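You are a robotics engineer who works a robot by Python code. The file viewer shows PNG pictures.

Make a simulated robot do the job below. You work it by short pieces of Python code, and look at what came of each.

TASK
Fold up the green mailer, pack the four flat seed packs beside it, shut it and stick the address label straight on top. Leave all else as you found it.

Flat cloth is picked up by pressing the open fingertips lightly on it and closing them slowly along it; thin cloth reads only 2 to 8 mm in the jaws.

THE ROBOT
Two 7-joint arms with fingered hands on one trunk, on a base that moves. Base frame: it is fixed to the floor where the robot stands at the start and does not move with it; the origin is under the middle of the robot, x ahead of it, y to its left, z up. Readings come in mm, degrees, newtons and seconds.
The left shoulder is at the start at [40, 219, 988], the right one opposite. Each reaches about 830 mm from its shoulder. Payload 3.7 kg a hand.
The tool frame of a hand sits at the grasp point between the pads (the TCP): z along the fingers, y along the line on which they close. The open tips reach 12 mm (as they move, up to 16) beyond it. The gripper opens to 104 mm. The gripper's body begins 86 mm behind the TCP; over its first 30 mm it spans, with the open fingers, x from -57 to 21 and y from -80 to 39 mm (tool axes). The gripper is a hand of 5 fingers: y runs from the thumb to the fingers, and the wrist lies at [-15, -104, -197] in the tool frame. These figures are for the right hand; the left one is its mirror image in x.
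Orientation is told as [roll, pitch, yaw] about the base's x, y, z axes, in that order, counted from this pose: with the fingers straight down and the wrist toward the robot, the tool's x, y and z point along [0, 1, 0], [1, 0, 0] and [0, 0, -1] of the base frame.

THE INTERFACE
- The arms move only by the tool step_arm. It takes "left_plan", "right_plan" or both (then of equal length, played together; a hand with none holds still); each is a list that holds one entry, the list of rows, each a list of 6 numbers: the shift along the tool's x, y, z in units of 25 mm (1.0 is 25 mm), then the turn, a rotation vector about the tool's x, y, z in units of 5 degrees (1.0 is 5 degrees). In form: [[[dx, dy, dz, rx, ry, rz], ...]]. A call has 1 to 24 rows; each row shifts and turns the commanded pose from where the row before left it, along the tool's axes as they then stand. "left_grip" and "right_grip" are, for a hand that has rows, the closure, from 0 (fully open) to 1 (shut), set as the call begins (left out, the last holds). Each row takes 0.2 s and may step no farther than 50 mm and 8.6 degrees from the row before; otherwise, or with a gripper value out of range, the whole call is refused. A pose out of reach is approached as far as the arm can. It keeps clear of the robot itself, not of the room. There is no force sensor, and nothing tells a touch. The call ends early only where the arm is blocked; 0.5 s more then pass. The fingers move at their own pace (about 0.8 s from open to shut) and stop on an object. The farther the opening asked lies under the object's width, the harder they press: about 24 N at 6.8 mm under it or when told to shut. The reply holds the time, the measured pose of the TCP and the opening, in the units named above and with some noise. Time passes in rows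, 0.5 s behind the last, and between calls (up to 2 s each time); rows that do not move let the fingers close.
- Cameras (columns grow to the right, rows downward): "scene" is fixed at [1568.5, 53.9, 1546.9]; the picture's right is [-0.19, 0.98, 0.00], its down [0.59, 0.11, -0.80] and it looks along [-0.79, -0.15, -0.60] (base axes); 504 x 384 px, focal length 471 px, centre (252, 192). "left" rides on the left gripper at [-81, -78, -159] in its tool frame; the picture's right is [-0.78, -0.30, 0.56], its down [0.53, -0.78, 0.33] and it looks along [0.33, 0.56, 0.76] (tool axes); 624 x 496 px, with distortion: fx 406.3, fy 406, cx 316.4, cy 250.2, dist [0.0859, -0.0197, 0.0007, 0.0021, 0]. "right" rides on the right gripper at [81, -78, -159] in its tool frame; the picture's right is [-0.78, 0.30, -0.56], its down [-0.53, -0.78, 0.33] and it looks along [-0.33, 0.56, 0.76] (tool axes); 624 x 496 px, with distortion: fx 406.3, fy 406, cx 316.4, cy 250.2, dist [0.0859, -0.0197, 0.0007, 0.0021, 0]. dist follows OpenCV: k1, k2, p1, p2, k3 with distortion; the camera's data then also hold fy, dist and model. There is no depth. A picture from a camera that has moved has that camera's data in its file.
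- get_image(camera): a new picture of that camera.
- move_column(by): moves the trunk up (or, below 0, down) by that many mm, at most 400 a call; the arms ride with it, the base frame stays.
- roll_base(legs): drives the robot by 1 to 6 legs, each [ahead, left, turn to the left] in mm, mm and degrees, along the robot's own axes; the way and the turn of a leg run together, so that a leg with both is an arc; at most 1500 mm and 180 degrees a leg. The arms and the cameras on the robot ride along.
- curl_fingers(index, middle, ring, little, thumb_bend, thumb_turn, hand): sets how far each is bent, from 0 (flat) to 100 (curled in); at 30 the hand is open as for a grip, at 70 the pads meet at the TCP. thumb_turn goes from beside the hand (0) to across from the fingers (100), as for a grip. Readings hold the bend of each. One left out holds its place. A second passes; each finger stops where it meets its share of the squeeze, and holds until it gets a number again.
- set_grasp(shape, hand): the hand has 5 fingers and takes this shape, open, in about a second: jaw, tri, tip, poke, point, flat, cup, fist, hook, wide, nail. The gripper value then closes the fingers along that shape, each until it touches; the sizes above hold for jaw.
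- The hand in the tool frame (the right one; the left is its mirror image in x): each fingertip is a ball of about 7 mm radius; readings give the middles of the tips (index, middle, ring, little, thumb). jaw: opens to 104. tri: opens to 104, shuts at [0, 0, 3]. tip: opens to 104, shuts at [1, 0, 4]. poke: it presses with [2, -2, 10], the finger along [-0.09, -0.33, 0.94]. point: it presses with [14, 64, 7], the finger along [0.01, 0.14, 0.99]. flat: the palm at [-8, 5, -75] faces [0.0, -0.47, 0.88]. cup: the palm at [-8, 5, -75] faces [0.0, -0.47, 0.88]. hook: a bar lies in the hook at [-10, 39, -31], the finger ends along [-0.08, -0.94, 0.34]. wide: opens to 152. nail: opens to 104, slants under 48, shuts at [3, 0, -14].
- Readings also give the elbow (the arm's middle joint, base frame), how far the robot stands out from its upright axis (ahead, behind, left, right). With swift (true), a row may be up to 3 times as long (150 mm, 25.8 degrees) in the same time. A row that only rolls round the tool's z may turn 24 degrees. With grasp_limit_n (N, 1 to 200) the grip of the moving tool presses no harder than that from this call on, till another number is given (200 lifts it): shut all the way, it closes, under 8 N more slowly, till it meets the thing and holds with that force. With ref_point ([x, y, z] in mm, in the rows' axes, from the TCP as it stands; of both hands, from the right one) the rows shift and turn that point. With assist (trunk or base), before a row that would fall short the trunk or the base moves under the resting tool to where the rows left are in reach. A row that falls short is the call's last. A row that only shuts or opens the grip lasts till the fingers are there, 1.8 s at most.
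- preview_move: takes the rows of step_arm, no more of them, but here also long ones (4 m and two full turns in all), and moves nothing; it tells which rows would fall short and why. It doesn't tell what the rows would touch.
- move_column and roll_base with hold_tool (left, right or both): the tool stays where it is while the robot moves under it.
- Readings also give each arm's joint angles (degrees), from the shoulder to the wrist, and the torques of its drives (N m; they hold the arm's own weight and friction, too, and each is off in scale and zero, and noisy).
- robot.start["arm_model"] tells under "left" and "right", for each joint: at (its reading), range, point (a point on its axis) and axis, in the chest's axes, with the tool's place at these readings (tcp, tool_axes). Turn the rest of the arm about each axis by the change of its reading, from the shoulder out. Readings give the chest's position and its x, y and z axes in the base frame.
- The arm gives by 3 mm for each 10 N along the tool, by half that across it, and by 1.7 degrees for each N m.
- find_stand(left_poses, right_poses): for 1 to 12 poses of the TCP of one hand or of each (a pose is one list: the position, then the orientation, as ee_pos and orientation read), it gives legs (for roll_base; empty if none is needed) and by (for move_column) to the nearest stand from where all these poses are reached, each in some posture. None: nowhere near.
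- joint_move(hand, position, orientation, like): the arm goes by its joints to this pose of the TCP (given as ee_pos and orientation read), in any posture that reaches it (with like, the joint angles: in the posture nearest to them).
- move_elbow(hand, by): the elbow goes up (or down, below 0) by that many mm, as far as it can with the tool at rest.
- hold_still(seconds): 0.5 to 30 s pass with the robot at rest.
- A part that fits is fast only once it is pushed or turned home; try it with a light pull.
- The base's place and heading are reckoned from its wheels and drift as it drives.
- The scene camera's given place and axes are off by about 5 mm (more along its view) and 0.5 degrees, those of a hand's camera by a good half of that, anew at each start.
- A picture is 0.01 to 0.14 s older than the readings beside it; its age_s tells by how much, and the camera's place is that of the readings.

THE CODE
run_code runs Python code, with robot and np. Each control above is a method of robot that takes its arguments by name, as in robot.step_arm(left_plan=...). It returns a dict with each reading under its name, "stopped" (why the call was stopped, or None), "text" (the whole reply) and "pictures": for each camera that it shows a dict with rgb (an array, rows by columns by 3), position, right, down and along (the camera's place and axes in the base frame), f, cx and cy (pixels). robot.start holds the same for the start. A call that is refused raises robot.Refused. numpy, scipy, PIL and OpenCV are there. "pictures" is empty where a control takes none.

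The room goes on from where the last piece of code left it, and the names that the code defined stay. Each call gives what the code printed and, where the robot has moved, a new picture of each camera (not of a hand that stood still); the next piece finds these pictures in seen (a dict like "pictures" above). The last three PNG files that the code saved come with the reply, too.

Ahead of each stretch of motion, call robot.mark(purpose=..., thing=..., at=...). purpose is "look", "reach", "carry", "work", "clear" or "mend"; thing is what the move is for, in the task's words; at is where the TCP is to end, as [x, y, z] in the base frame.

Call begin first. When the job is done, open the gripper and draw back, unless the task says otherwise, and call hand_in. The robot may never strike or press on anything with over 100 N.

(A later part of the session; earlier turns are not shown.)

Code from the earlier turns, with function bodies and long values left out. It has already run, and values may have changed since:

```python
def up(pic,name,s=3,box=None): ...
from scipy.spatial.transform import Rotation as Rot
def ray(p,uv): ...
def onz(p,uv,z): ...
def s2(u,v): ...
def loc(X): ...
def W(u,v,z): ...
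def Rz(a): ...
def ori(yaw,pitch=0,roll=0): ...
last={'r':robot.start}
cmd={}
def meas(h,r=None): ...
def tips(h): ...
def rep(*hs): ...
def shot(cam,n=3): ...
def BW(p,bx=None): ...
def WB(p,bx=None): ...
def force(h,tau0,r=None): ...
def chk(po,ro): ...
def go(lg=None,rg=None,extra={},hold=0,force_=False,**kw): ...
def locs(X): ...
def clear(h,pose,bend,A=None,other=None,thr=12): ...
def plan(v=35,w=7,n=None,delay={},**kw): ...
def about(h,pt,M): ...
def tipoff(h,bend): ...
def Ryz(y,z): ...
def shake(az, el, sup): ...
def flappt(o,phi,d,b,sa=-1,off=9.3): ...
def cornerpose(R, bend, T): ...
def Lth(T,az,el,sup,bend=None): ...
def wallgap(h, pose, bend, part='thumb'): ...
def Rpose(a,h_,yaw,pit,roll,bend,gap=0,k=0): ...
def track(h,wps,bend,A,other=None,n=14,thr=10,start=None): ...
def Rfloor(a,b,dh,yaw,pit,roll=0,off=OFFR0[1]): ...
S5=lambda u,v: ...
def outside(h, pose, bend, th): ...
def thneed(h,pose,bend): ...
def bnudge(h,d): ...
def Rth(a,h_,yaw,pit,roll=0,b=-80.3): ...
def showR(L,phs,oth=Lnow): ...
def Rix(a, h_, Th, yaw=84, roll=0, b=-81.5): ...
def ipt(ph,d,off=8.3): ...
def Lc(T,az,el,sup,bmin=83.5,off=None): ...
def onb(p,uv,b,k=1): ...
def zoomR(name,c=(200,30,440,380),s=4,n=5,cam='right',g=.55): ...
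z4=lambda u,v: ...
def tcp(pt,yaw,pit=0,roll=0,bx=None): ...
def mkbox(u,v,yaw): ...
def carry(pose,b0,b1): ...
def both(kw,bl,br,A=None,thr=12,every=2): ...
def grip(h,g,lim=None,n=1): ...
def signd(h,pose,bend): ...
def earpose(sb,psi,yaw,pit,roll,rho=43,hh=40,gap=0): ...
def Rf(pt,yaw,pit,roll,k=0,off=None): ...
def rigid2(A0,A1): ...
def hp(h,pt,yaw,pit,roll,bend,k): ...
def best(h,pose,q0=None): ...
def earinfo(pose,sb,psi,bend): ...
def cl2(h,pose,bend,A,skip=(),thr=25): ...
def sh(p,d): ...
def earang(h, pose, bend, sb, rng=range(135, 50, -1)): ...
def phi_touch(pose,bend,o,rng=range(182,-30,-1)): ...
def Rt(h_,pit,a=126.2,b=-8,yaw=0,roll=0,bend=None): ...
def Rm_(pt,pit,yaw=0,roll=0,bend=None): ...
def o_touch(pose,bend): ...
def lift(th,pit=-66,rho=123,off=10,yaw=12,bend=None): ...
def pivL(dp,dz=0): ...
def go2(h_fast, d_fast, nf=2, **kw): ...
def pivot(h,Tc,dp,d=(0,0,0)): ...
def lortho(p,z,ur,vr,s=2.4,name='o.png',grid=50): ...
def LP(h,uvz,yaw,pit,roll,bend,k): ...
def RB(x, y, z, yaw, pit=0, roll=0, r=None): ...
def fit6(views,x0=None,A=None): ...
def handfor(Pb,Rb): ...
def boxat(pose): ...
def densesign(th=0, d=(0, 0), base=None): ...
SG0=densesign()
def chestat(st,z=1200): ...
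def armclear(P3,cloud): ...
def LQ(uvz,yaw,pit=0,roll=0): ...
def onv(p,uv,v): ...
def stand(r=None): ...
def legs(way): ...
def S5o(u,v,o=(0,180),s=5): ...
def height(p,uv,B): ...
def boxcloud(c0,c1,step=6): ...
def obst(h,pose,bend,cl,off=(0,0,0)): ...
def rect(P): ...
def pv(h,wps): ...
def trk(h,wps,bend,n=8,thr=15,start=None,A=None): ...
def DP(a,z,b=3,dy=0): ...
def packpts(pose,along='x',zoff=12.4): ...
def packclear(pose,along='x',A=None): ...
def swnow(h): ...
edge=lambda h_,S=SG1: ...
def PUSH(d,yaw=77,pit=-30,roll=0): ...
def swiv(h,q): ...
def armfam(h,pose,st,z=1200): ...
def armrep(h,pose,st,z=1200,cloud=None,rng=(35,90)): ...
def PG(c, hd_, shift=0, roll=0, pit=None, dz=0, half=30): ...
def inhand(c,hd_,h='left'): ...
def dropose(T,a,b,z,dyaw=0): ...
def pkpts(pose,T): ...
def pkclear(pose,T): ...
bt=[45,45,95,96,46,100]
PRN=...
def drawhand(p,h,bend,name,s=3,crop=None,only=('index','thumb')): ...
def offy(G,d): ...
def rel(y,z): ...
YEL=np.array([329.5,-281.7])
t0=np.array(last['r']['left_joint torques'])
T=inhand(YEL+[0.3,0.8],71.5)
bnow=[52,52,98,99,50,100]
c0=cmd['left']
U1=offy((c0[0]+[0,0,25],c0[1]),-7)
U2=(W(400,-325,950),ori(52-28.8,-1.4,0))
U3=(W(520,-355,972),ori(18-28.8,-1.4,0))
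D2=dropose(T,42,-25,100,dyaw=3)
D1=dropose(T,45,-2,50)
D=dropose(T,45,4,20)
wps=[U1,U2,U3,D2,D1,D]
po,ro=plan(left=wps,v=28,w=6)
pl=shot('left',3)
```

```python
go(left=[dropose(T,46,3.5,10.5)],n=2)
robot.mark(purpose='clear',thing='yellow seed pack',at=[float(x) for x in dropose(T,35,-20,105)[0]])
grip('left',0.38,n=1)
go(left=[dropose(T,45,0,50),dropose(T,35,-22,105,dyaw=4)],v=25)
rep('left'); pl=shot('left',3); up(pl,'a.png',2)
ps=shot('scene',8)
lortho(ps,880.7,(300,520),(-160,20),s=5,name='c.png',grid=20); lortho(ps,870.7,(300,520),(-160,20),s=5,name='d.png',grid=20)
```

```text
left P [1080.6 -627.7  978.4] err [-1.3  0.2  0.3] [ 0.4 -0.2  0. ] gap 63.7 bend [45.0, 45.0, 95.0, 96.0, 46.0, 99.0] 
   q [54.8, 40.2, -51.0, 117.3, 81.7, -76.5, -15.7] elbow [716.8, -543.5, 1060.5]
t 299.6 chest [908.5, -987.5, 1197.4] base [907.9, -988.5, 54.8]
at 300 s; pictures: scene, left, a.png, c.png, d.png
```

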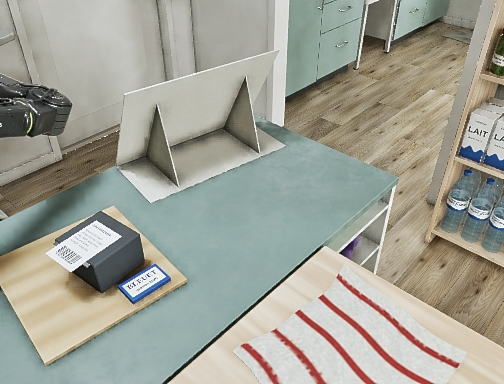

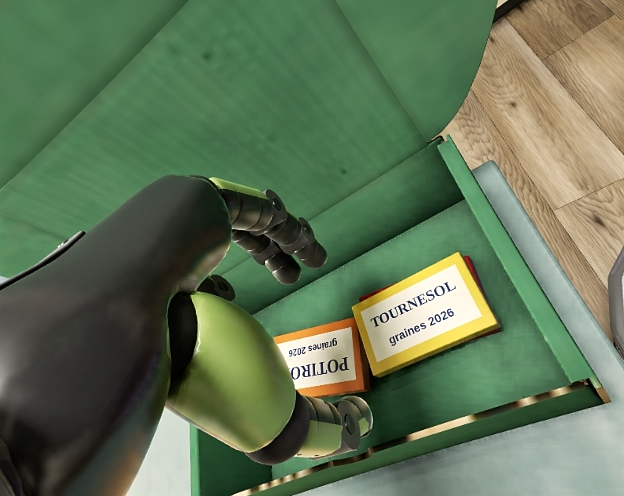

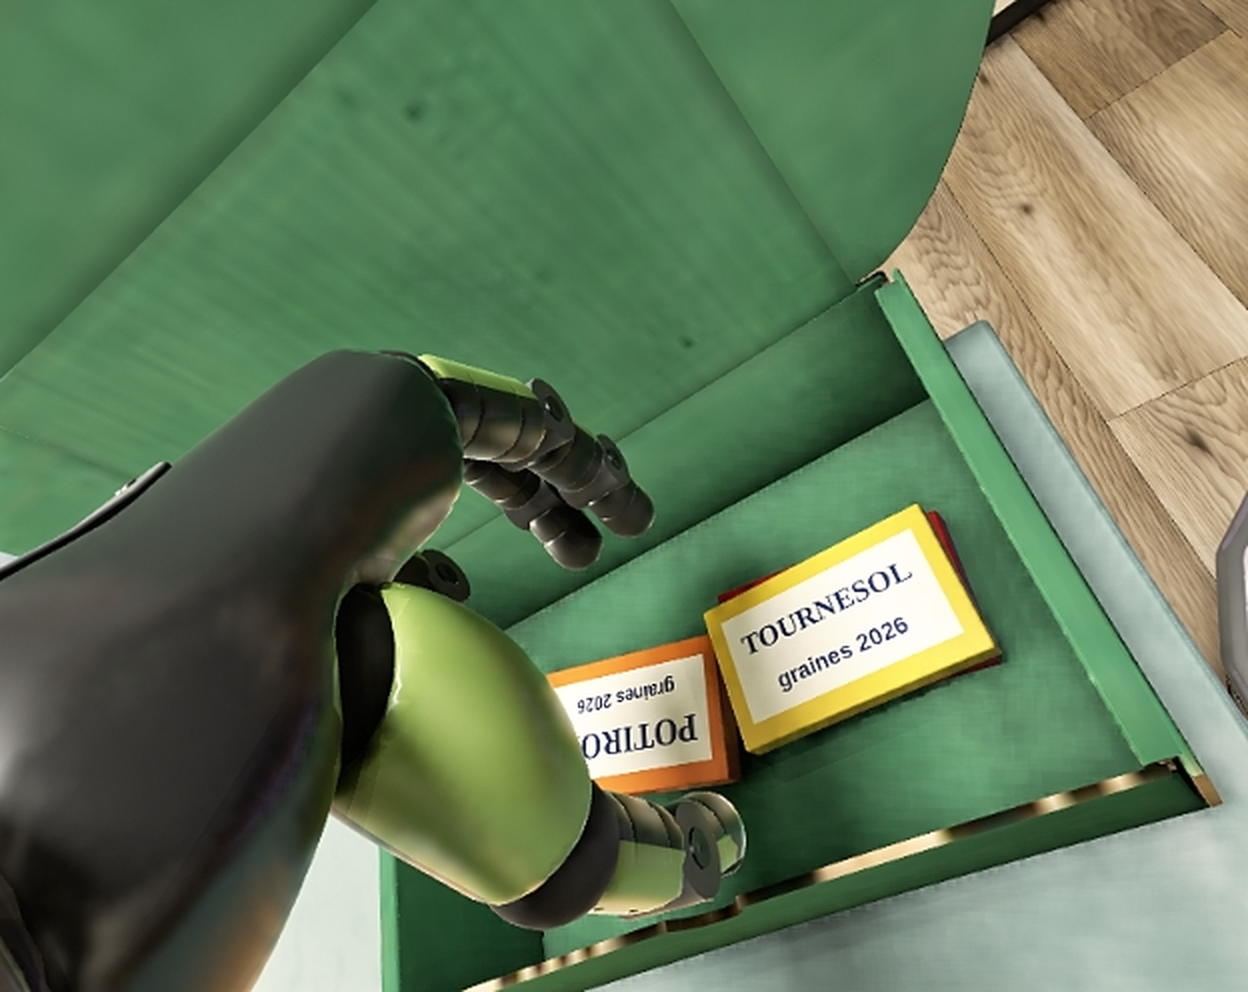

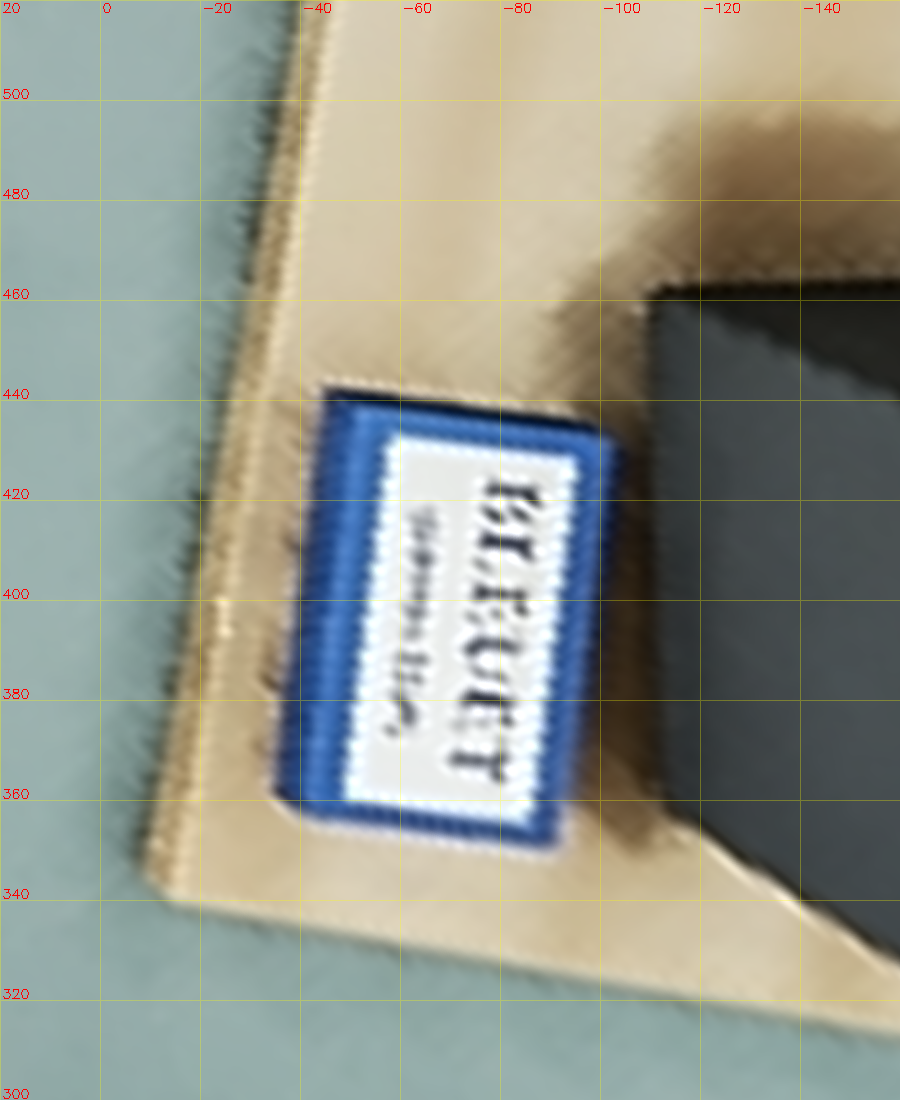

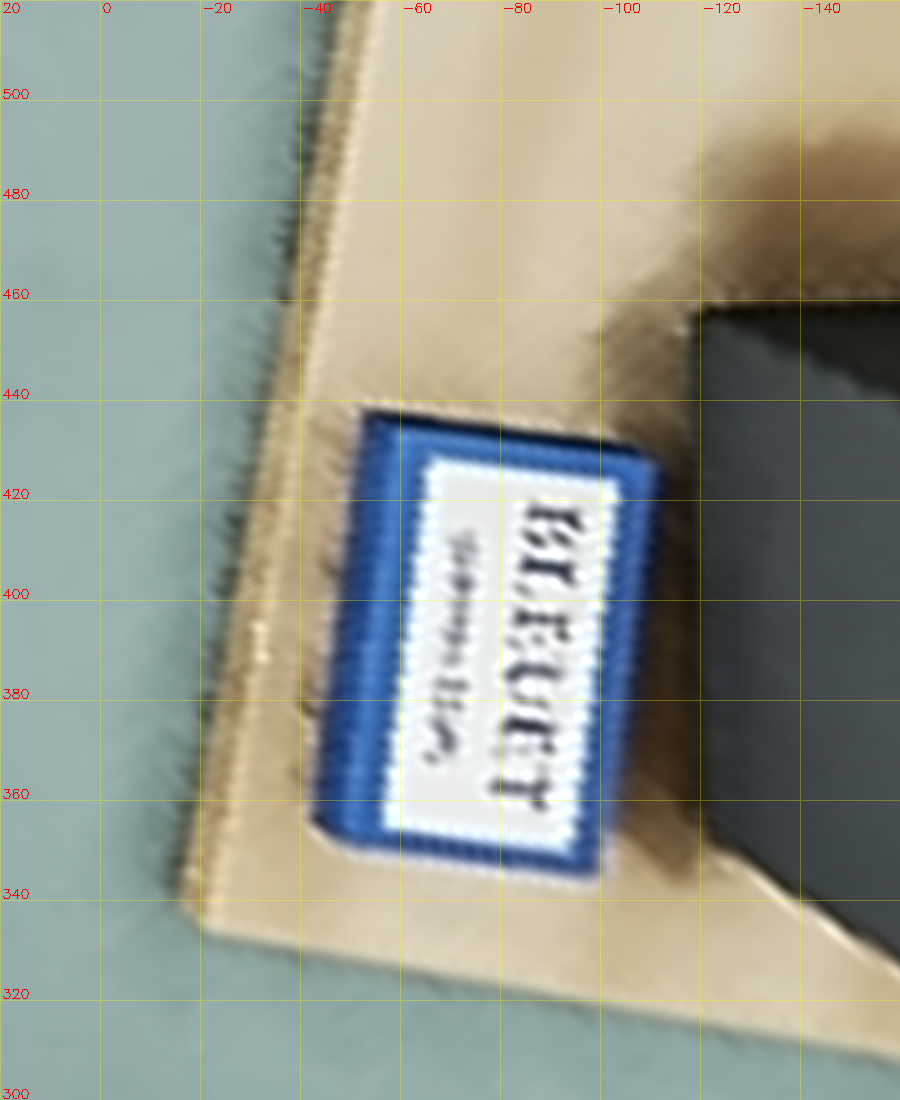

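```python
P_,R_=meas('left')
def tray(px,x):
    o,v=ray(pl,s2(*px)); o=R_.T@(o-P_); v=R_.T@v; return o+v*(x-o[0])/v[0]
for nm_,px,xs in (('tip end',(745,840),(0,)),('IP disc ctr',(700,845),(-9,-11)),('IP low',(700,897),(-9,-11)),('prox low',(620,912),(-9,0,9)),('MCP low',(555,927),(-10,-4,0)),('meta',(500,905),(-12,-6)),('meta2',(340,800),(-15,-8))):
    print(nm_,[tray(px,x) for x in xs])
print(last['r']['left_fingertips'])
up(pl,'a.png',6,(220,370,400,490))
```

```text
tip end [array([  0. , -44.3,  22. ])]
IP disc ctr [array([ -9. , -49.6, -17.1]), array([-11. , -50.4, -21. ])]
IP low [array([ -9. , -58.1, -23.2]), array([-11. , -58.7, -27. ])]
prox low [array([ -9. , -59.4, -47.9]), array([  0. , -56.9, -34.3]), array([  9. , -54.3, -20.6])]
MCP low [array([-10. , -60.8, -64.8]), array([ -4. , -59.2, -57. ]), array([  0. , -58.1, -51.8])]
meta [array([-12. , -58.4, -76.8]), array([ -6. , -56.5, -69.7])]
meta2 [array([ -15. ,  -48.4, -101.1]), array([ -8. , -45.1, -95. ])]
[[-8.0, 39.1, 4.0], [9.2, 39.9, 4.8], [24.9, -7.3, -55.2], [36.7, -8.9, -61.1], [-0.1, -39.7, 2.6]]
at 300 s; pictures: a.png
```

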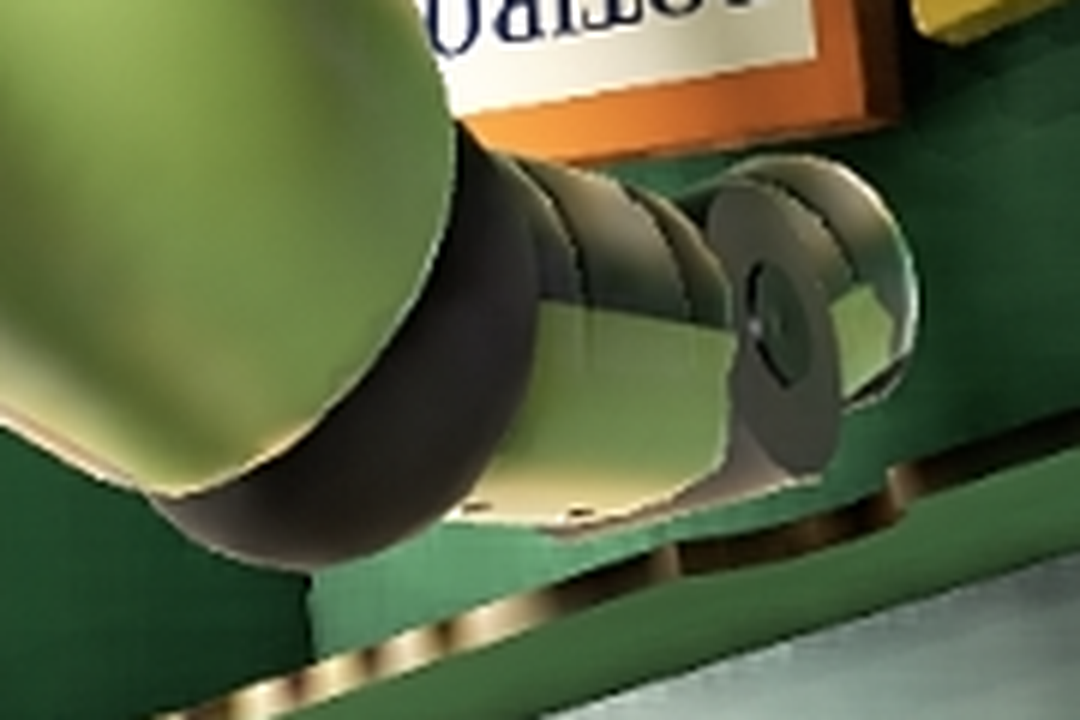

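```python
BLU=np.array([382.5,-56.])
def GBp(c,hd_,shift=5,off=19.5,z=880.8,pit=-0.5): 
    R=ori(hd_-28.8,pit,0); P=W(c[0],c[1],z)+Rz(hd_-28.8)@[off,shift,0]; return (P,R)
GB=GBp(BLU,83); HB=GBp(BLU,83,off=24,z=958)
print(loc(GB[0]),armrep('left',GB,stand()),armrep('left',HB,stand()))
wps=[LQ((565,-320,985),24,-3,0),LQ((450,-150,990),62,-3,0),LQ((392,-48,980),81,-1,0),HB]
po,ro=plan(left=wps,v=40,w=7); print(chk(po,ro))
bo=[35,35,95,95,35,100]
for p in po['left']: print(loc(p[0]),clear('left',p,bo,thr=18),obst('left',p,bo,PRN),armrep('left',p,stand()))
```

```text
[379.9 -36.  880.8] (41, 73) (45, 72)
(14, ['every row is in reach'])
[ 627.1 -359.6  979.4] [] ('thumb2', 185) (27, 112)
[ 602.4 -348.7  981.8] [] ('thumb2', 167) (25, 116)
[ 579.4 -333.9  983.9] [] ('little2', 147) (25, 120)
[ 560.  -314.   985.4] [] ('little2', 123) (26, 122)
[ 540.8 -289.4  986.6] [] ('little2', 101) (29, 122)
[ 520.7 -261.4  987.8] [] ('thumb2', 79) (33, 119)
[ 500.1 -231.   988.8] [] ('thumb2', 55) (38, 111)
[ 479.7 -199.3  989.5] [] ('thumb2', 37) (44, 100)
[ 460.1 -167.2  989.9] [] ('thumb2', 34) (51, 89)
[ 441.5 -135.2  989.8] [] ('thumb2', 32) (58, 79)
[ 422.  -100.7  988. ] [] ('thumb2', 31) (62, 72)
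[403.4 -67.6 984.1] [] ('thumb2', 28) (62, 69)
[387.6 -41.2 974.6] [] ('thumb2', 23) (51, 72)
[380.5 -31.6 958. ] [] ('thumb2', 15) (45, 72)
at 300 s; pictures: scene
```

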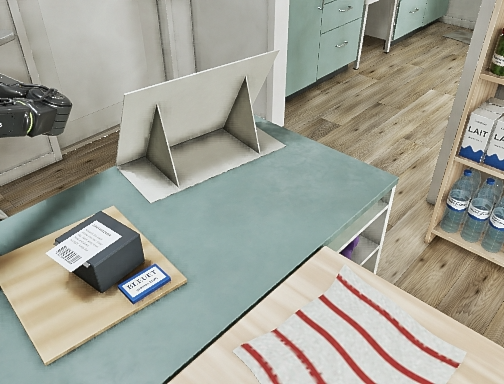

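```python
robot.mark(purpose='reach',thing='blue seed pack',at=[float(x) for x in GB[0]])
go(left=wps,v=40,w=7,lg=0.11)
rep('left'); print(last['r']['left_fingertips'],locs(tips('left'))); pl=shot('left',6); plB=pl; up(pl,'a.png',2)
lortho(pl,880.7,(320,480),(-130,10),s=6,name='c.png',grid=10); lortho(pl,942,(320,500),(-230,-70),s=5,name='d.png',grid=10)
```

```text
left P [1013. -213.  958.] err [-2.2 -1.  -0. ] [ 0.4  0.2 -0.3] gap 92.4 bend [34.0, 35.0, 95.0, 96.0, 34.0, 98.0] 
   q [67.8, 34.4, -45.3, 50.4, 51.9, -63.2, 4.9] elbow [759.0, -524.0, 1111.9]
t 303.4 chest [907.6, -986.7, 1201.4] base [907.9, -988.5, 54.8]
[[-8.7, 54.3, 4.2], [9.1, 52.5, 4.1], [24.9, -7.3, -55.2], [36.7, -8.9, -61.1], [-0.4, -53.6, 2.8]] [[ 394.6   19.3  954.4]
 [ 376.7   19.7  954.6]
 [ 353.7  -38.3 1013.3]
 [ 341.8  -38.5 1019.2]
 [ 372.6  -86.7  954.5]]
at 303 s; pictures: scene, left, a.png, c.png, d.png
```

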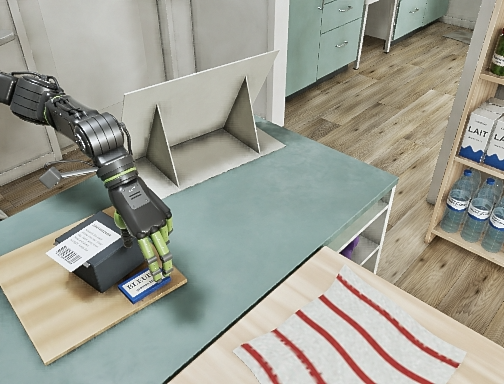

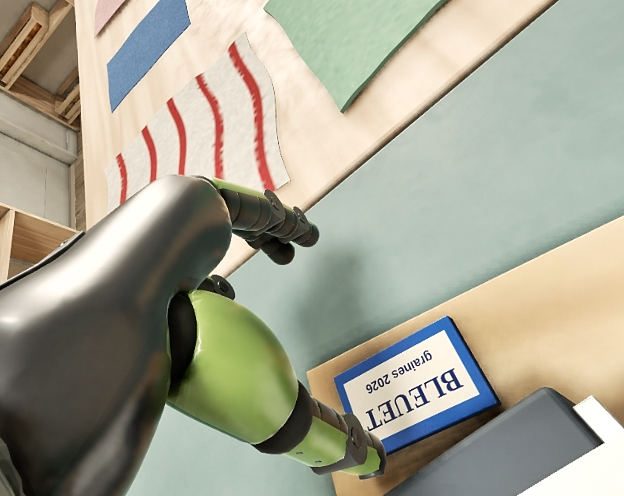

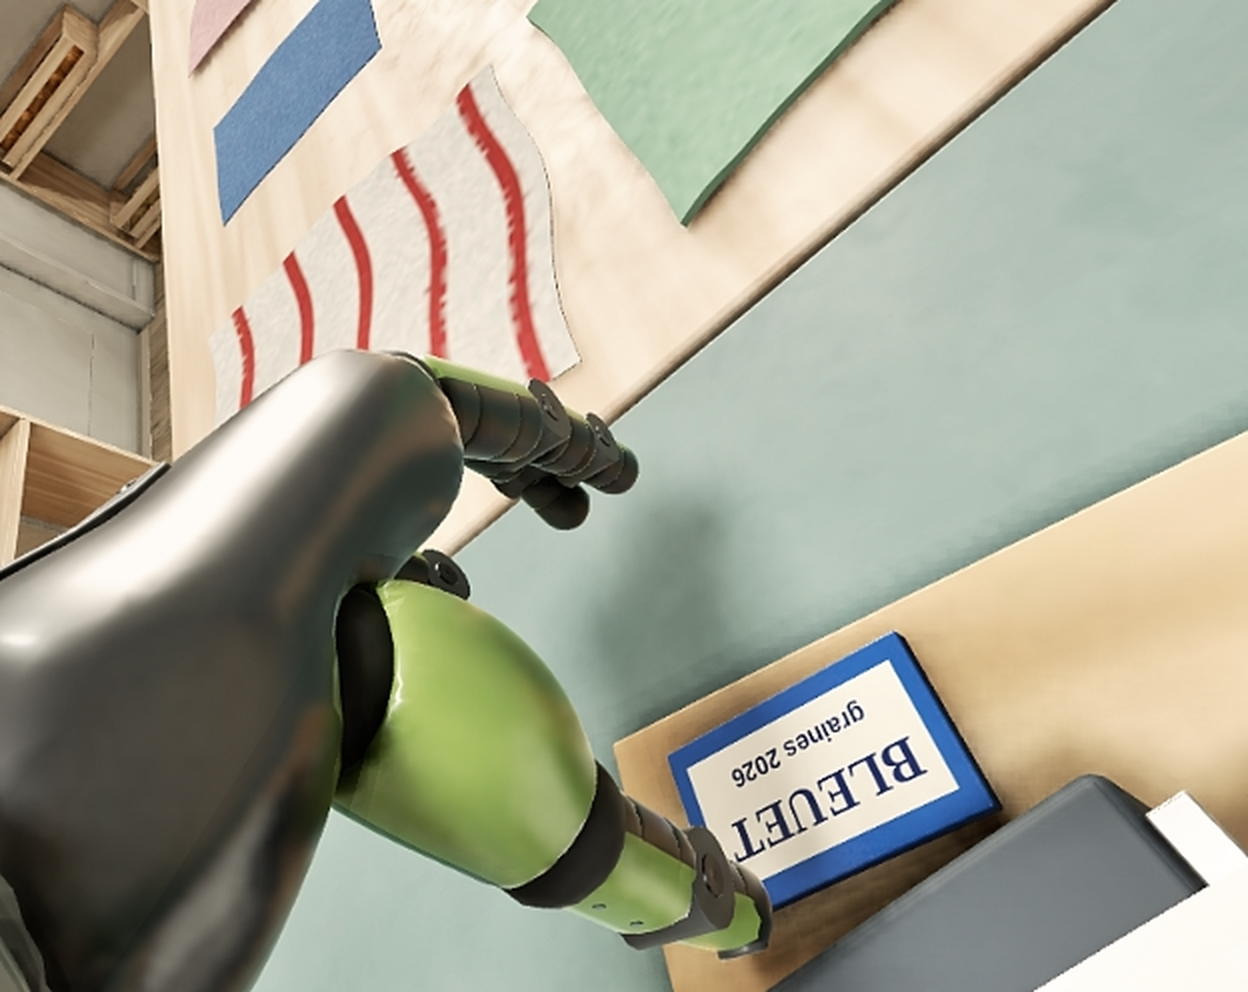

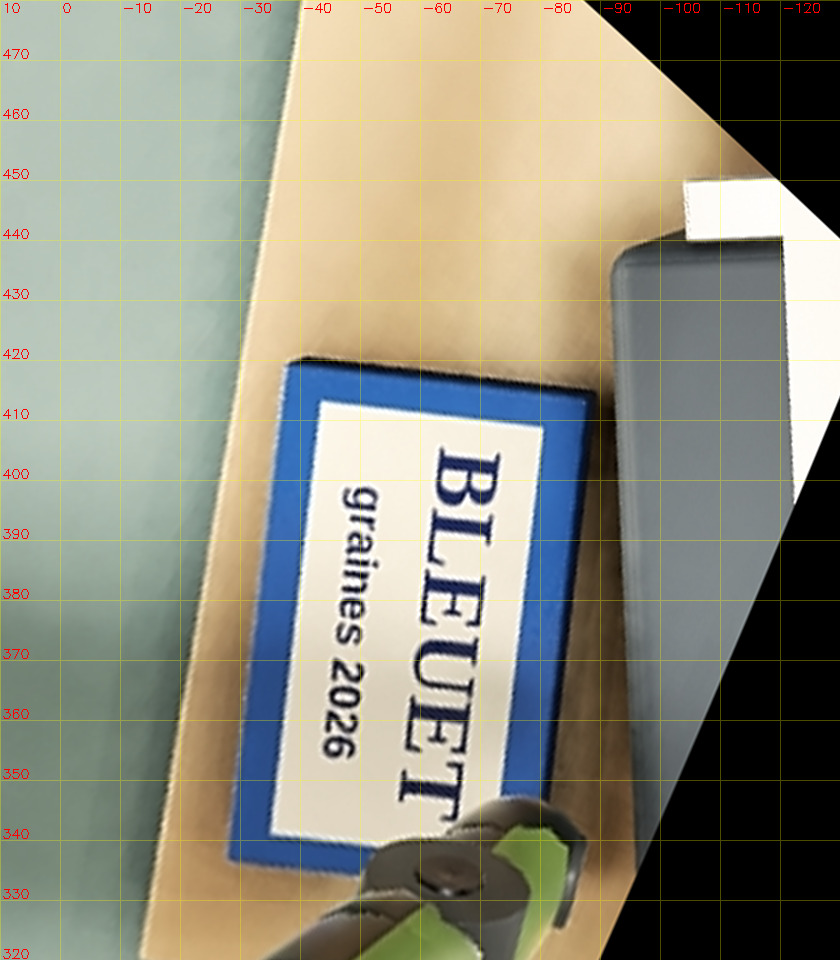

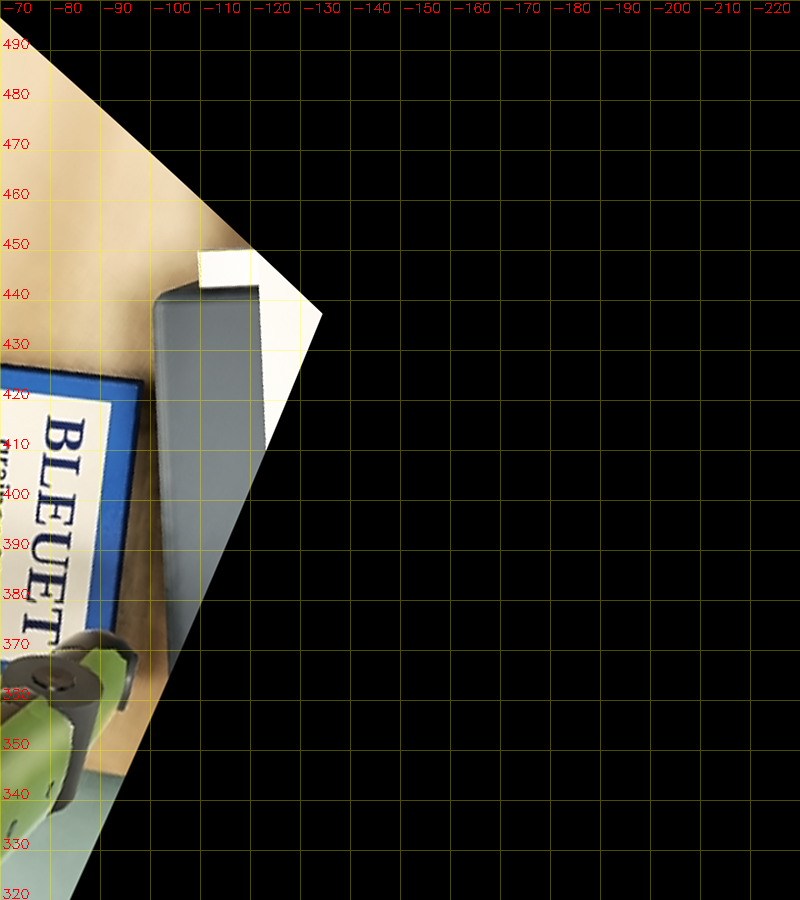

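```python
BLU=np.array([375.1,-57.9]); P_,R_=meas('left')
for nm_,px,xs in (('IP disc ctr',(712,880),(-9,-11)),('IP low',(712,932),(-9,-11)),('IP low far',(636,950),(9,11)),('nail',(765,950),(-5,-3)),('nail far',(725,958),(5,7)),('prox low',(610,930),(0,9)),('MCP low',(560,908),(-10,-4,0))):
    print(nm_,[tray(px,x) for x in xs])
up(pl,'a.png',6,(230,390,410,496))
print(loc(pl['position']))
for px in ((1085,775),(770,990),(930,882)):
    print([loc(onz(pl,s2(*px),z)) for z in (938,942)])
```

```text
IP disc ctr [array([ -9. , -55.9, -19.5]), array([-11. , -56.6, -23.4])]
IP low [array([ -9. , -63.7, -25.4]), array([-11. , -64.2, -29.1])]
IP low far [array([  9. , -60.8, -20.6]), array([ 11. , -60.4, -17.5])]
nail [array([ -5. , -66.7,  -0.5]), array([ -3. , -66.4,   3.6])]
nail far [array([  5. , -65.1,   2.4]), array([  7. , -64.7,   6.2])]
prox low [array([  0. , -59.6, -40.1]), array([  9. , -57.3, -26.9])]
MCP low [array([-10. , -59. , -64.5]), array([ -4. , -57.2, -56.5]), array([  0. , -56. , -51.2])]
[ 449.7 -125.4 1115.1]
[array([ 438.8, -100.3,  938. ]), array([ 439. , -100.8,  942. ])]
[array([ 363.5, -103.5,  938. ]), array([ 365.5, -104. ,  942. ])]
[array([ 403.8, -102.2,  938. ]), array([ 404.8, -102.7,  942. ])]
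at 303 s; pictures: a.png
```

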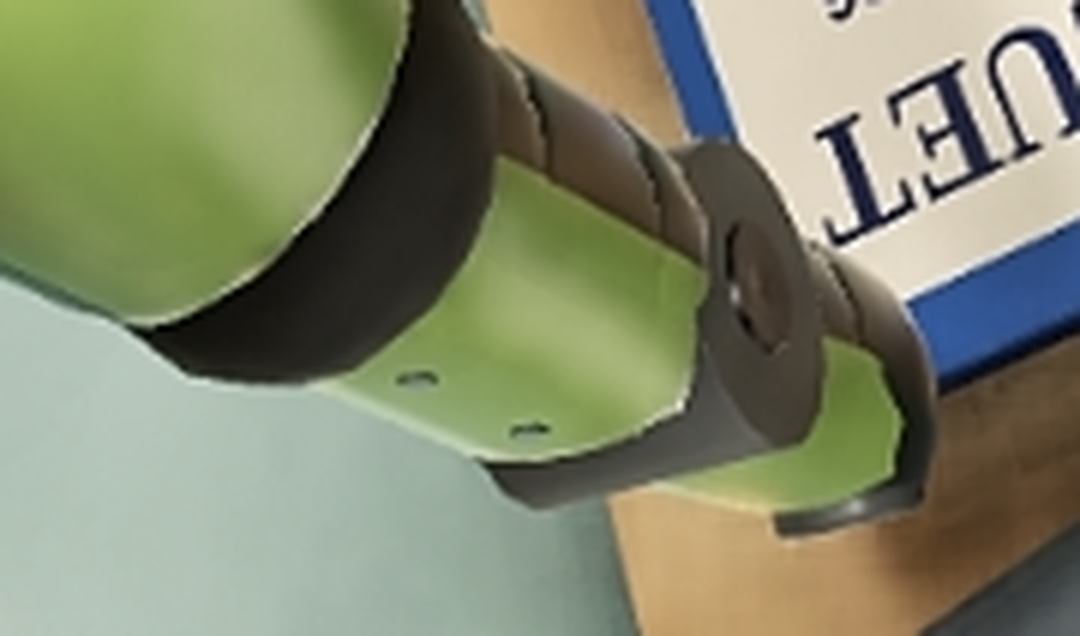

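```python
def thumbat(uvz,hd_,pit):
    R=ori(hd_-28.8,pit,0); return (W(*uvz)-R@np.array([-0.4,-53.6,2.8]),R)
e=meas('left')[0]-cmd['left'][0]; print(e)
A1=thumbat((366.5,-88.2,935),84,0.8); A2=thumbat((366.5,-88.2,893),84.5,1.2)
t0=np.array(last['r']['left_joint torques'])
go(left=[A1,A2],v=16)
rep('left'); print(locs(tips('left')),force('left',t0)); pl=shot('left',5); up(pl,'a.png',4,(270,260,560,496))
lortho(pl,880.7,(320,480),(-130,10),s=6,name='c.png',grid=10)
```

```text
[-2.2 -1.  -0. ]
left P [1003.6 -210.9  896.7] err [-2.  -0.6  2. ] [ 0.4 -0.1 -0.3] gap 92.4 bend [34.0, 35.0, 95.0, 96.0, 34.0, 98.0] 
   q [63.8, 32.1, -44.9, 43.7, 51.3, -56.9, 2.8] elbow [770.5, -530.7, 1091.8]
t 305.0 chest [907.6, -986.8, 1201.4] base [907.9, -988.5, 54.8]
[[383.9  16.8 891.7]
 [366.   16.9 891.9]
 [344.5 -40.2 952. ]
 [332.6 -40.5 958. ]
 [364.8 -89.6 894.6]] [ 0.   0.6 -0.6]
at 305 s; pictures: scene, left, a.png, c.png
```

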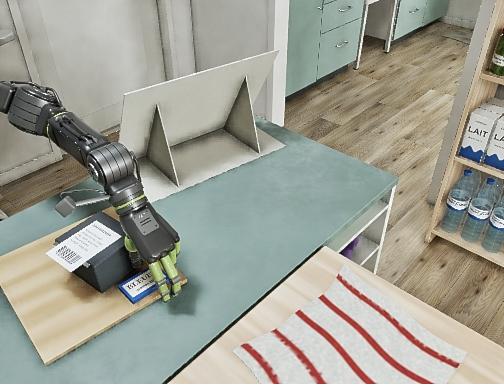

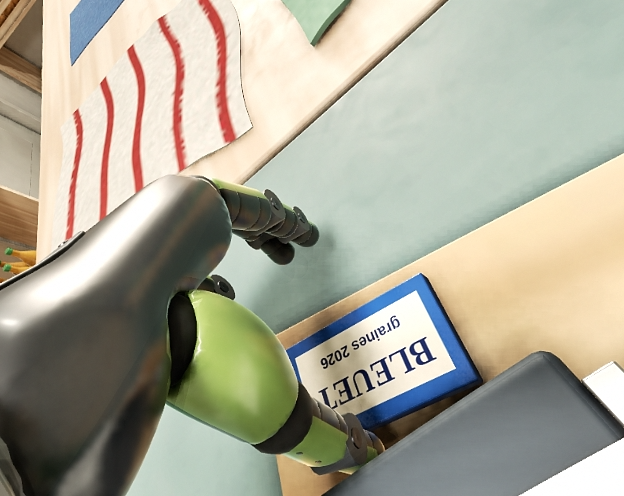

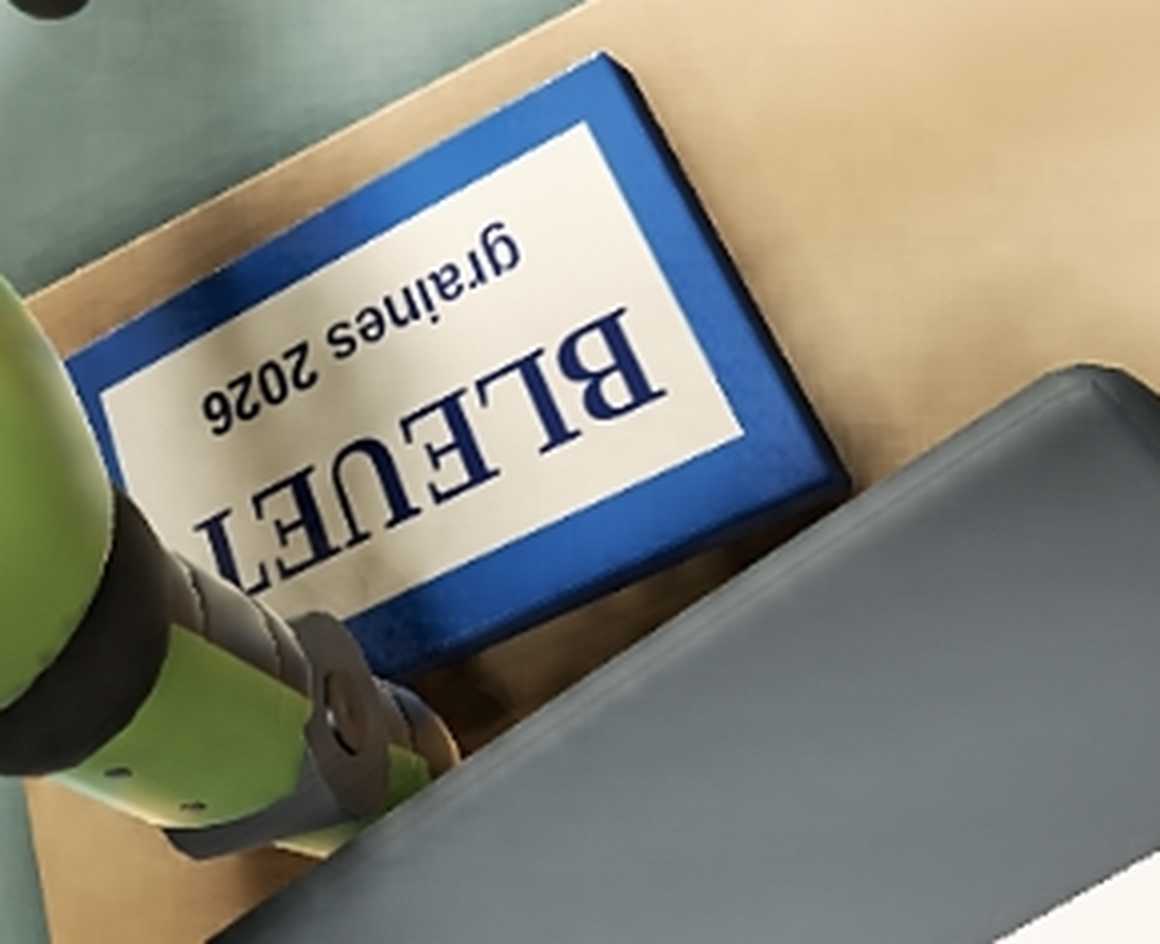

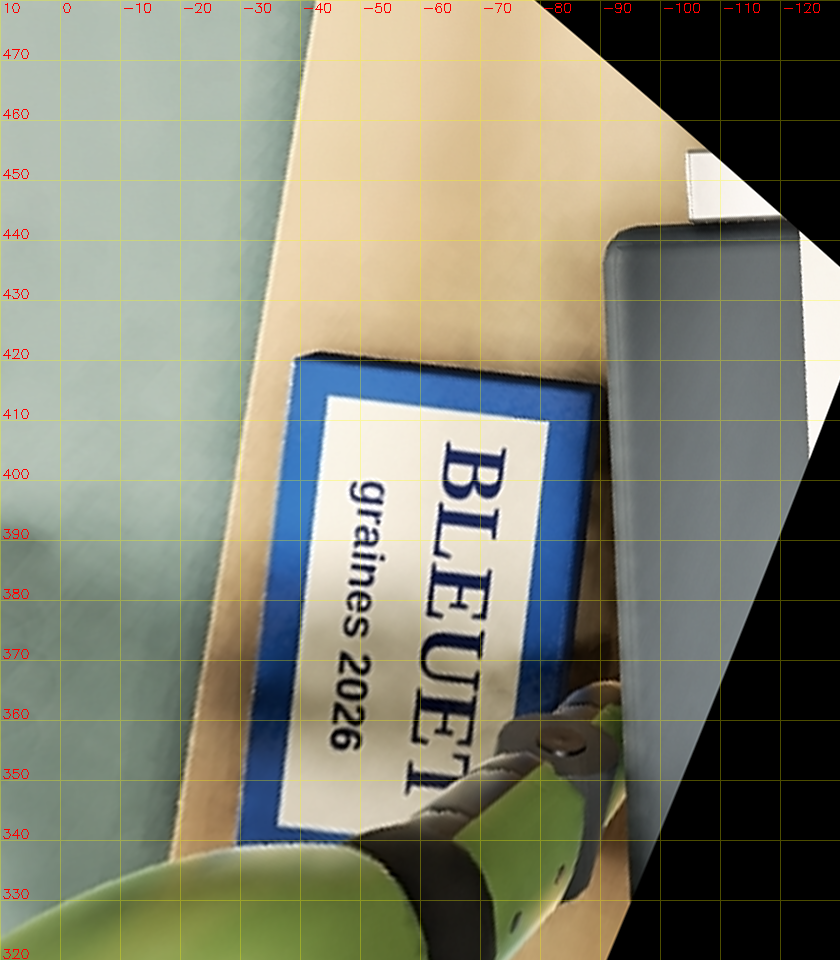

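```python
c0=cmd['left']
go(left=[offy((c0[0]+[0,0,-15.8],c0[1]),-0.6)],n=4)
rep('left'); Tp=locs(tips('left')); print(Tp,force('left',t0))
if Tp[4,2]<880:
    grip('left',0.60,lim=7,n=1); rep('left'); print(locs(tips('left')),last['r']['left_fingertips'])
pl=shot('left',4); up(pl,'a.png',2); lortho(pl,880.7,(320,480),(-110,30),s=6,name='c.png',grid=10)
```

```text
left P [1003.9 -211.   880.6] err [-1.3 -0.2  1.7] [ 0.4 -0.1 -0.3] gap 92.4 bend [34.0, 35.0, 95.0, 96.0, 34.0, 98.0] 
   q [62.7, 31.4, -44.8, 42.3, 51.2, -54.9, 2.1] elbow [773.5, -533.5, 1084.9]
t 306.4 chest [907.6, -986.8, 1201.4] base [907.9, -988.5, 54.8]
[[384.2  16.9 875.6]
 [366.3  16.9 875.8]
 [344.8 -40.2 935.9]
 [332.9 -40.5 941.9]
 [365.1 -89.6 878.5]] [ 0.6  0.4 -0.1]
left P [1003.7 -210.8  880.6] err [-1.5  0.   1.7] [ 0.4 -0.1 -0.3] gap 47.0 bend [53.0, 52.0, 98.0, 99.0, 51.0, 100.0] 
   q [62.7, 31.4, -44.8, 42.3, 51.3, -54.9, 2.1] elbow [771.4, -533.0, 1089.2]
t 307.9 chest [907.6, -986.8, 1201.4] base [907.9, -988.5, 54.8]
[[382.7  -8.6 875.8]
 [363.8  -6.1 875.7]
 [344.7 -39.5 940.7]
 [333.1 -38.7 947.1]
 [366.8 -70.2 878.7]] [[-10.0, 28.7, 4.4], [9.0, 29.3, 4.5], [24.9, -6.8, -59.9], [36.5, -7.2, -66.3], [-0.4, -34.2, 2.4]]
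at 308 s; pictures: scene, left, a.png, c.png
```

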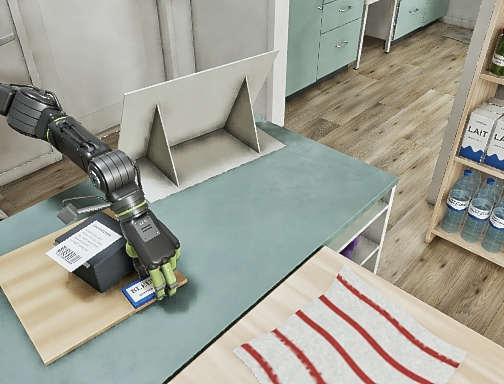

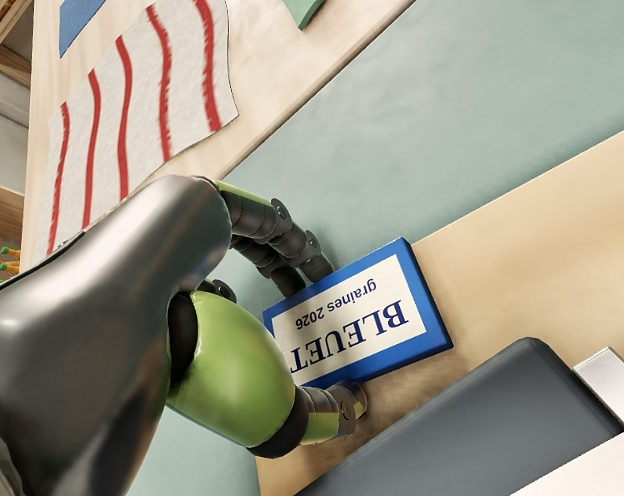

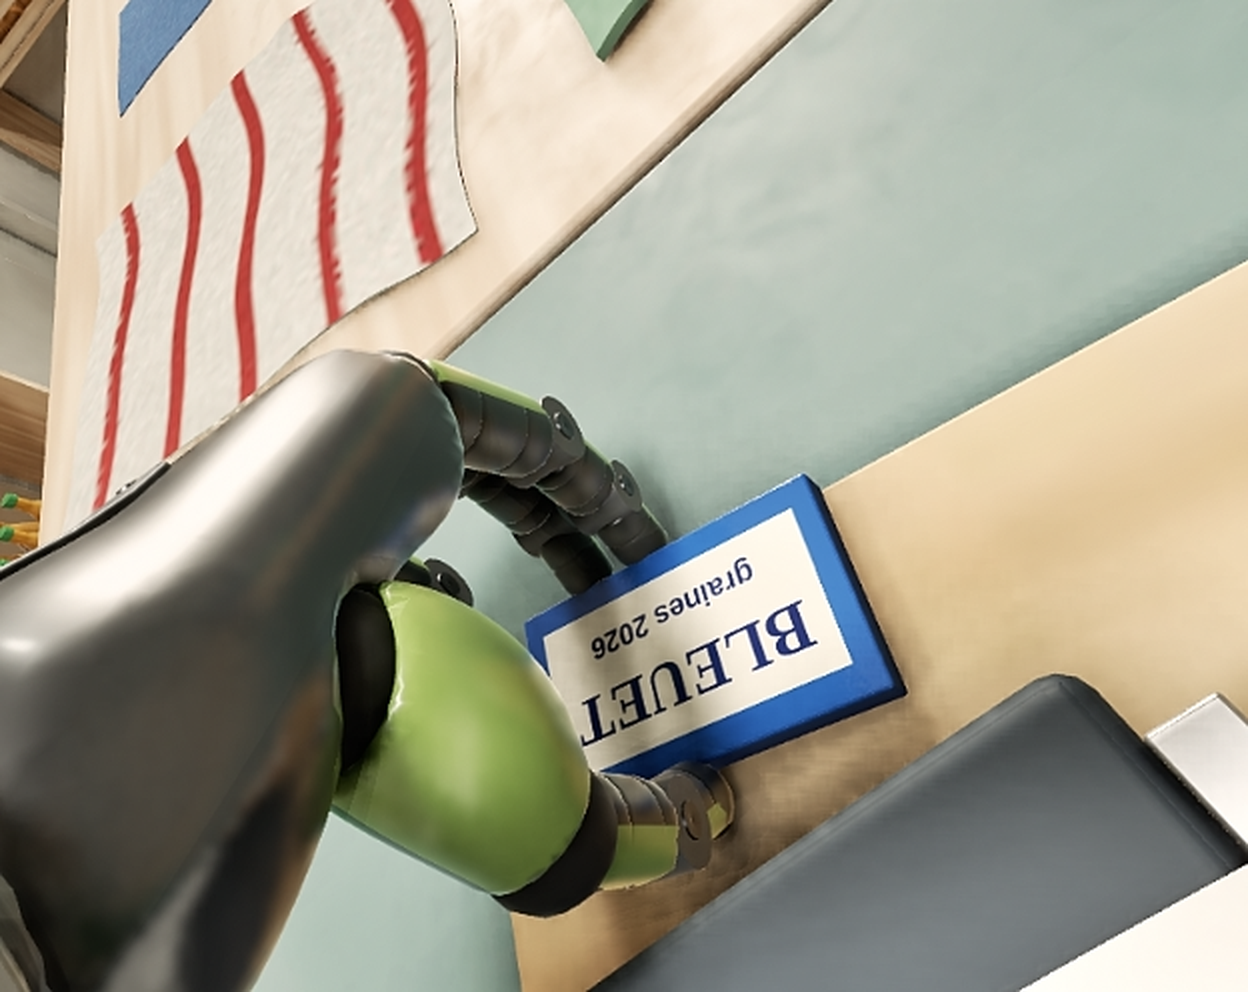

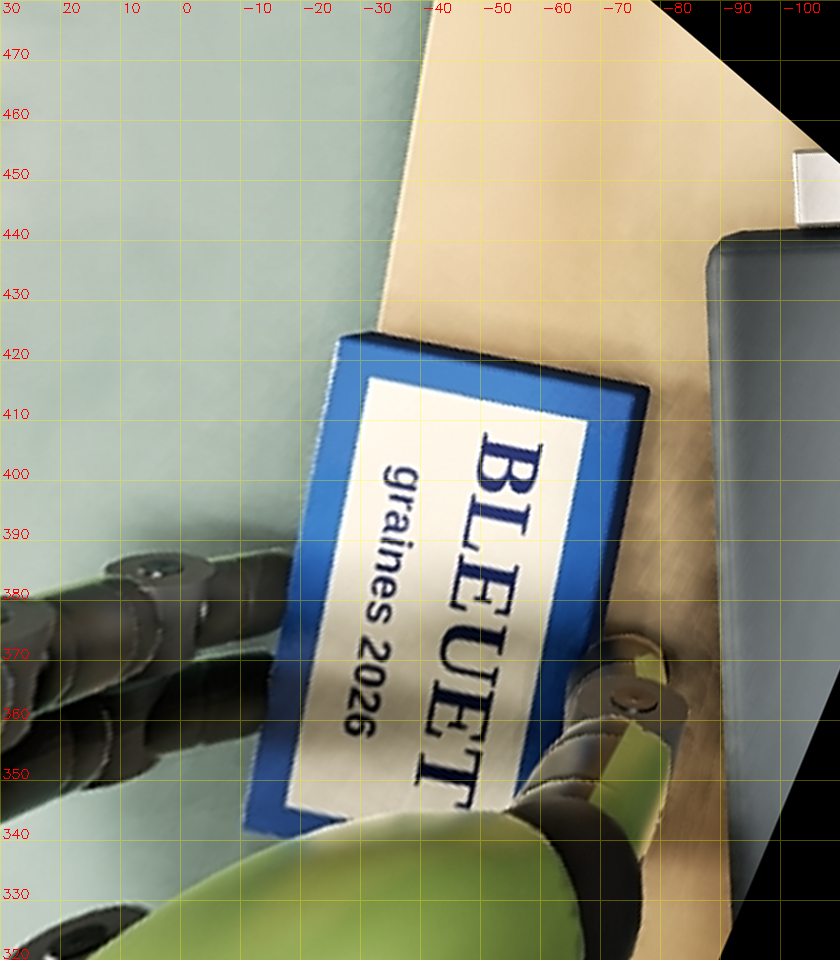

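```python
T=inhand(np.array([377.8,-43.3]),79); print(T[0])
bnow=[53,52,98,99,51,100]
def tilt(p,deg,pt):  # roll about box b axis through pt
    ax=BW((0,1,0))-BW((0,0,0)); Rr=Rot.from_rotvec(ax*np.radians(deg)).as_matrix(); return (pt+Rr@(p[0]-pt),Rr@p[1])
for dg in (0,4,7):
    D=tilt(dropose(T,-43,3,13,dyaw=-4),dg,BW((-43,3,13))); print(dg,WB(D[0]),clear('left',D,bnow,thr=14),clear('left',D,bt,thr=14),WB(pkpts(D,T))[:,2].min(),armrep('left',D,stand()))
c0=cmd['left']; U1=offy((c0[0]+[0,0,50],c0[1]),4)
U2=(W(440,-55,975),ori(68-28.8,1.2,0)); U3=(W(560,-190,985),ori(26-28.8,1.2,0))
D2=dropose(T,-36,-25,100,dyaw=0); D1=tilt(dropose(T,-41,-2,55,dyaw=-4),4,BW((-41,-2,55))); D=tilt(dropose(T,-43,3,22,dyaw=-4),5,BW((-43,3,22)))
wps=[U1,U2,U3,D2,D1,D]
po,ro=plan(left=wps,v=30,w=6); print(chk(po,ro))
for p in po['left']: print(loc(p[0]),clear('left',p,bnow,thr=14),pkclear(p,T),obst('left',p,bnow,PRN),armrep('left',p,stand()))
```

```text
[-8.7 -6.2 10. ]
0 [-51.8   9.2  22.9] ['middle3~base 9', 'little1~oN 8', 'little1~rN 2', 'little1~iN 2', 'middle1~B 10', 'little1~eBN 7', 'middle1~lid 11', 'middle3~counter 11'] ['middle3~base 9', 'little1~oN 8', 'little1~rN 3', 'little1~iN 3', 'middle1~B 7', 'little1~eBN 7', 'middle1~lid 8', 'middle3~counter 12'] 12.999999999999998 (55, 121)
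4 [-51.1   9.2  23.5] ['index3~base 9', 'little1~oN 13', 'little1~rN 7', 'little1~iN 7', 'middle1~B 10', 'little1~eBN 12', 'middle1~lid 11', 'index3~counter 12'] ['index3~base 10', 'little1~oN 13', 'little1~rN 7', 'little1~iN 7', 'middle1~B 7', 'little1~eBN 12', 'middle1~lid 7', 'index3~counter 12'] 9.990509014348502 (51, 118)
7 [-50.5   9.2  23.9] ['index3~base 9', 'little1~rN 10', 'little1~iN 10', 'middle1~B 10', 'middle1~lid 10', 'index3~counter 12'] ['index3~base 10', 'little1~rN 10', 'little1~iN 10', 'middle1~B 7', 'middle1~lid 7', 'index3~counter 12'] 7.742212862559653 (48, 117)
(20, ['every row is in reach'])
[370.4 -33.4 895.7] [] (31, 229) ('thumb1', 14) (38, 71)
[371.2 -31.6 924.4] [] (33, 230) ('thumb2', 25) (40, 71)
[382.3 -33.1 945.9] [] (28, 221) ('thumb2', 30) (41, 74)
[410.8 -41.2 964.4] [] (21, 196) ('thumb2', 28) (46, 83)
[438.1 -53.6 974.6] [] (25, 171) ('thumb2', 26) (51, 89)
[455.8 -68.3 977.4] [] (24, 151) ('thumb2', 23) (56, 91)
[472.8 -85.1 979.7] [] (26, 131) ('thumb2', 23) (61, 92)
[ 489.4 -103.5  981.6] [] (28, 111) ('thumb2', 24) (61, 94)
[ 505.8 -123.1  983.1] [] (29, 88) ('thumb2', 26) (60, 97)
[ 522.3 -143.6  984.1] [] (30, 66) ('thumb2', 31) (60, 100)
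[ 539.1 -164.6  984.7] [] (35, 49) ('thumb2', 40) (59, 104)
[ 556.3 -185.7  985. ] [] (48, 44) ('thumb2', 52) (59, 108)
[ 575.2 -209.3  984.6] [] (64, 43) ('thumb2', 71) (57, 111)
[ 596.3 -238.1  983.2] [] (87, 42) ('thumb2', 98) (51, 112)
[ 616.9 -265.7  980.5] [] (114, 39) ('thumb2', 126) (47, 112)
[ 634.5 -285.7  976.5] [] (138, 39) ('thumb2', 149) (45, 113)
[ 647.7 -291.9  969. ] [] (153, 39) ('thumb2', 160) (45, 114)
[ 663.4 -289.4  940.2] [] (166, 27) ('thumb1', 165) (47, 116)
[ 670.6 -287.2  910.9] ['middle1~lid 12'] (175, 24) ('wrist', 157) (48, 117)
[ 672.1 -286.7  895.9] ['little1~rN 11', 'little1~iN 11', 'middle1~B 10', 'middle1~lid 10'] (180, 23) ('wrist', 147) (49, 118)
at 308 s; pictures: scene
```

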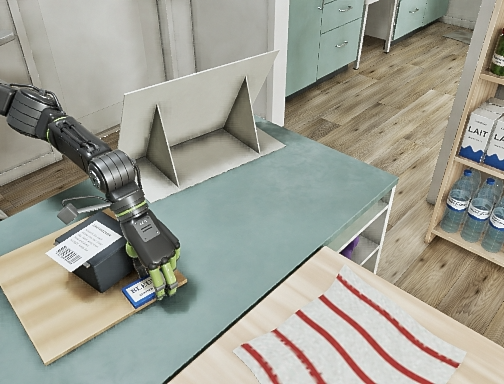

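```python
def DB(z,a=-43,b=0,dg=4): return tilt(dropose(T,a,b,z,dyaw=-5),dg,BW((a,b,z)))
wps=[U1,U2,U3,D2,DB(55,-41,-4),DB(22)]
robot.mark(purpose='carry',thing='blue seed pack',at=[float(x) for x in DB(13)[0]])
go(left=wps,v=30,w=6)
rep('left'); pl=shot('left',3); up(pl,'a.png',2)
```

```text
left P [1144.5 -577.   894.4] err [-1.  -2.5 -1.4] [-0.2 -0.1 -0.2] gap 46.3 bend [54.0, 53.0, 100.0, 100.0, 52.0, 100.0] 
   q [51.3, 28.8, -54.1, 94.8, 74.4, -72.6, -36.5] elbow [772.0, -562.5, 1027.9]
t 312.8 chest [908.6, -986.8, 1198.4] base [907.9, -988.5, 54.8]
at 313 s; pictures: scene, left, a.png
```

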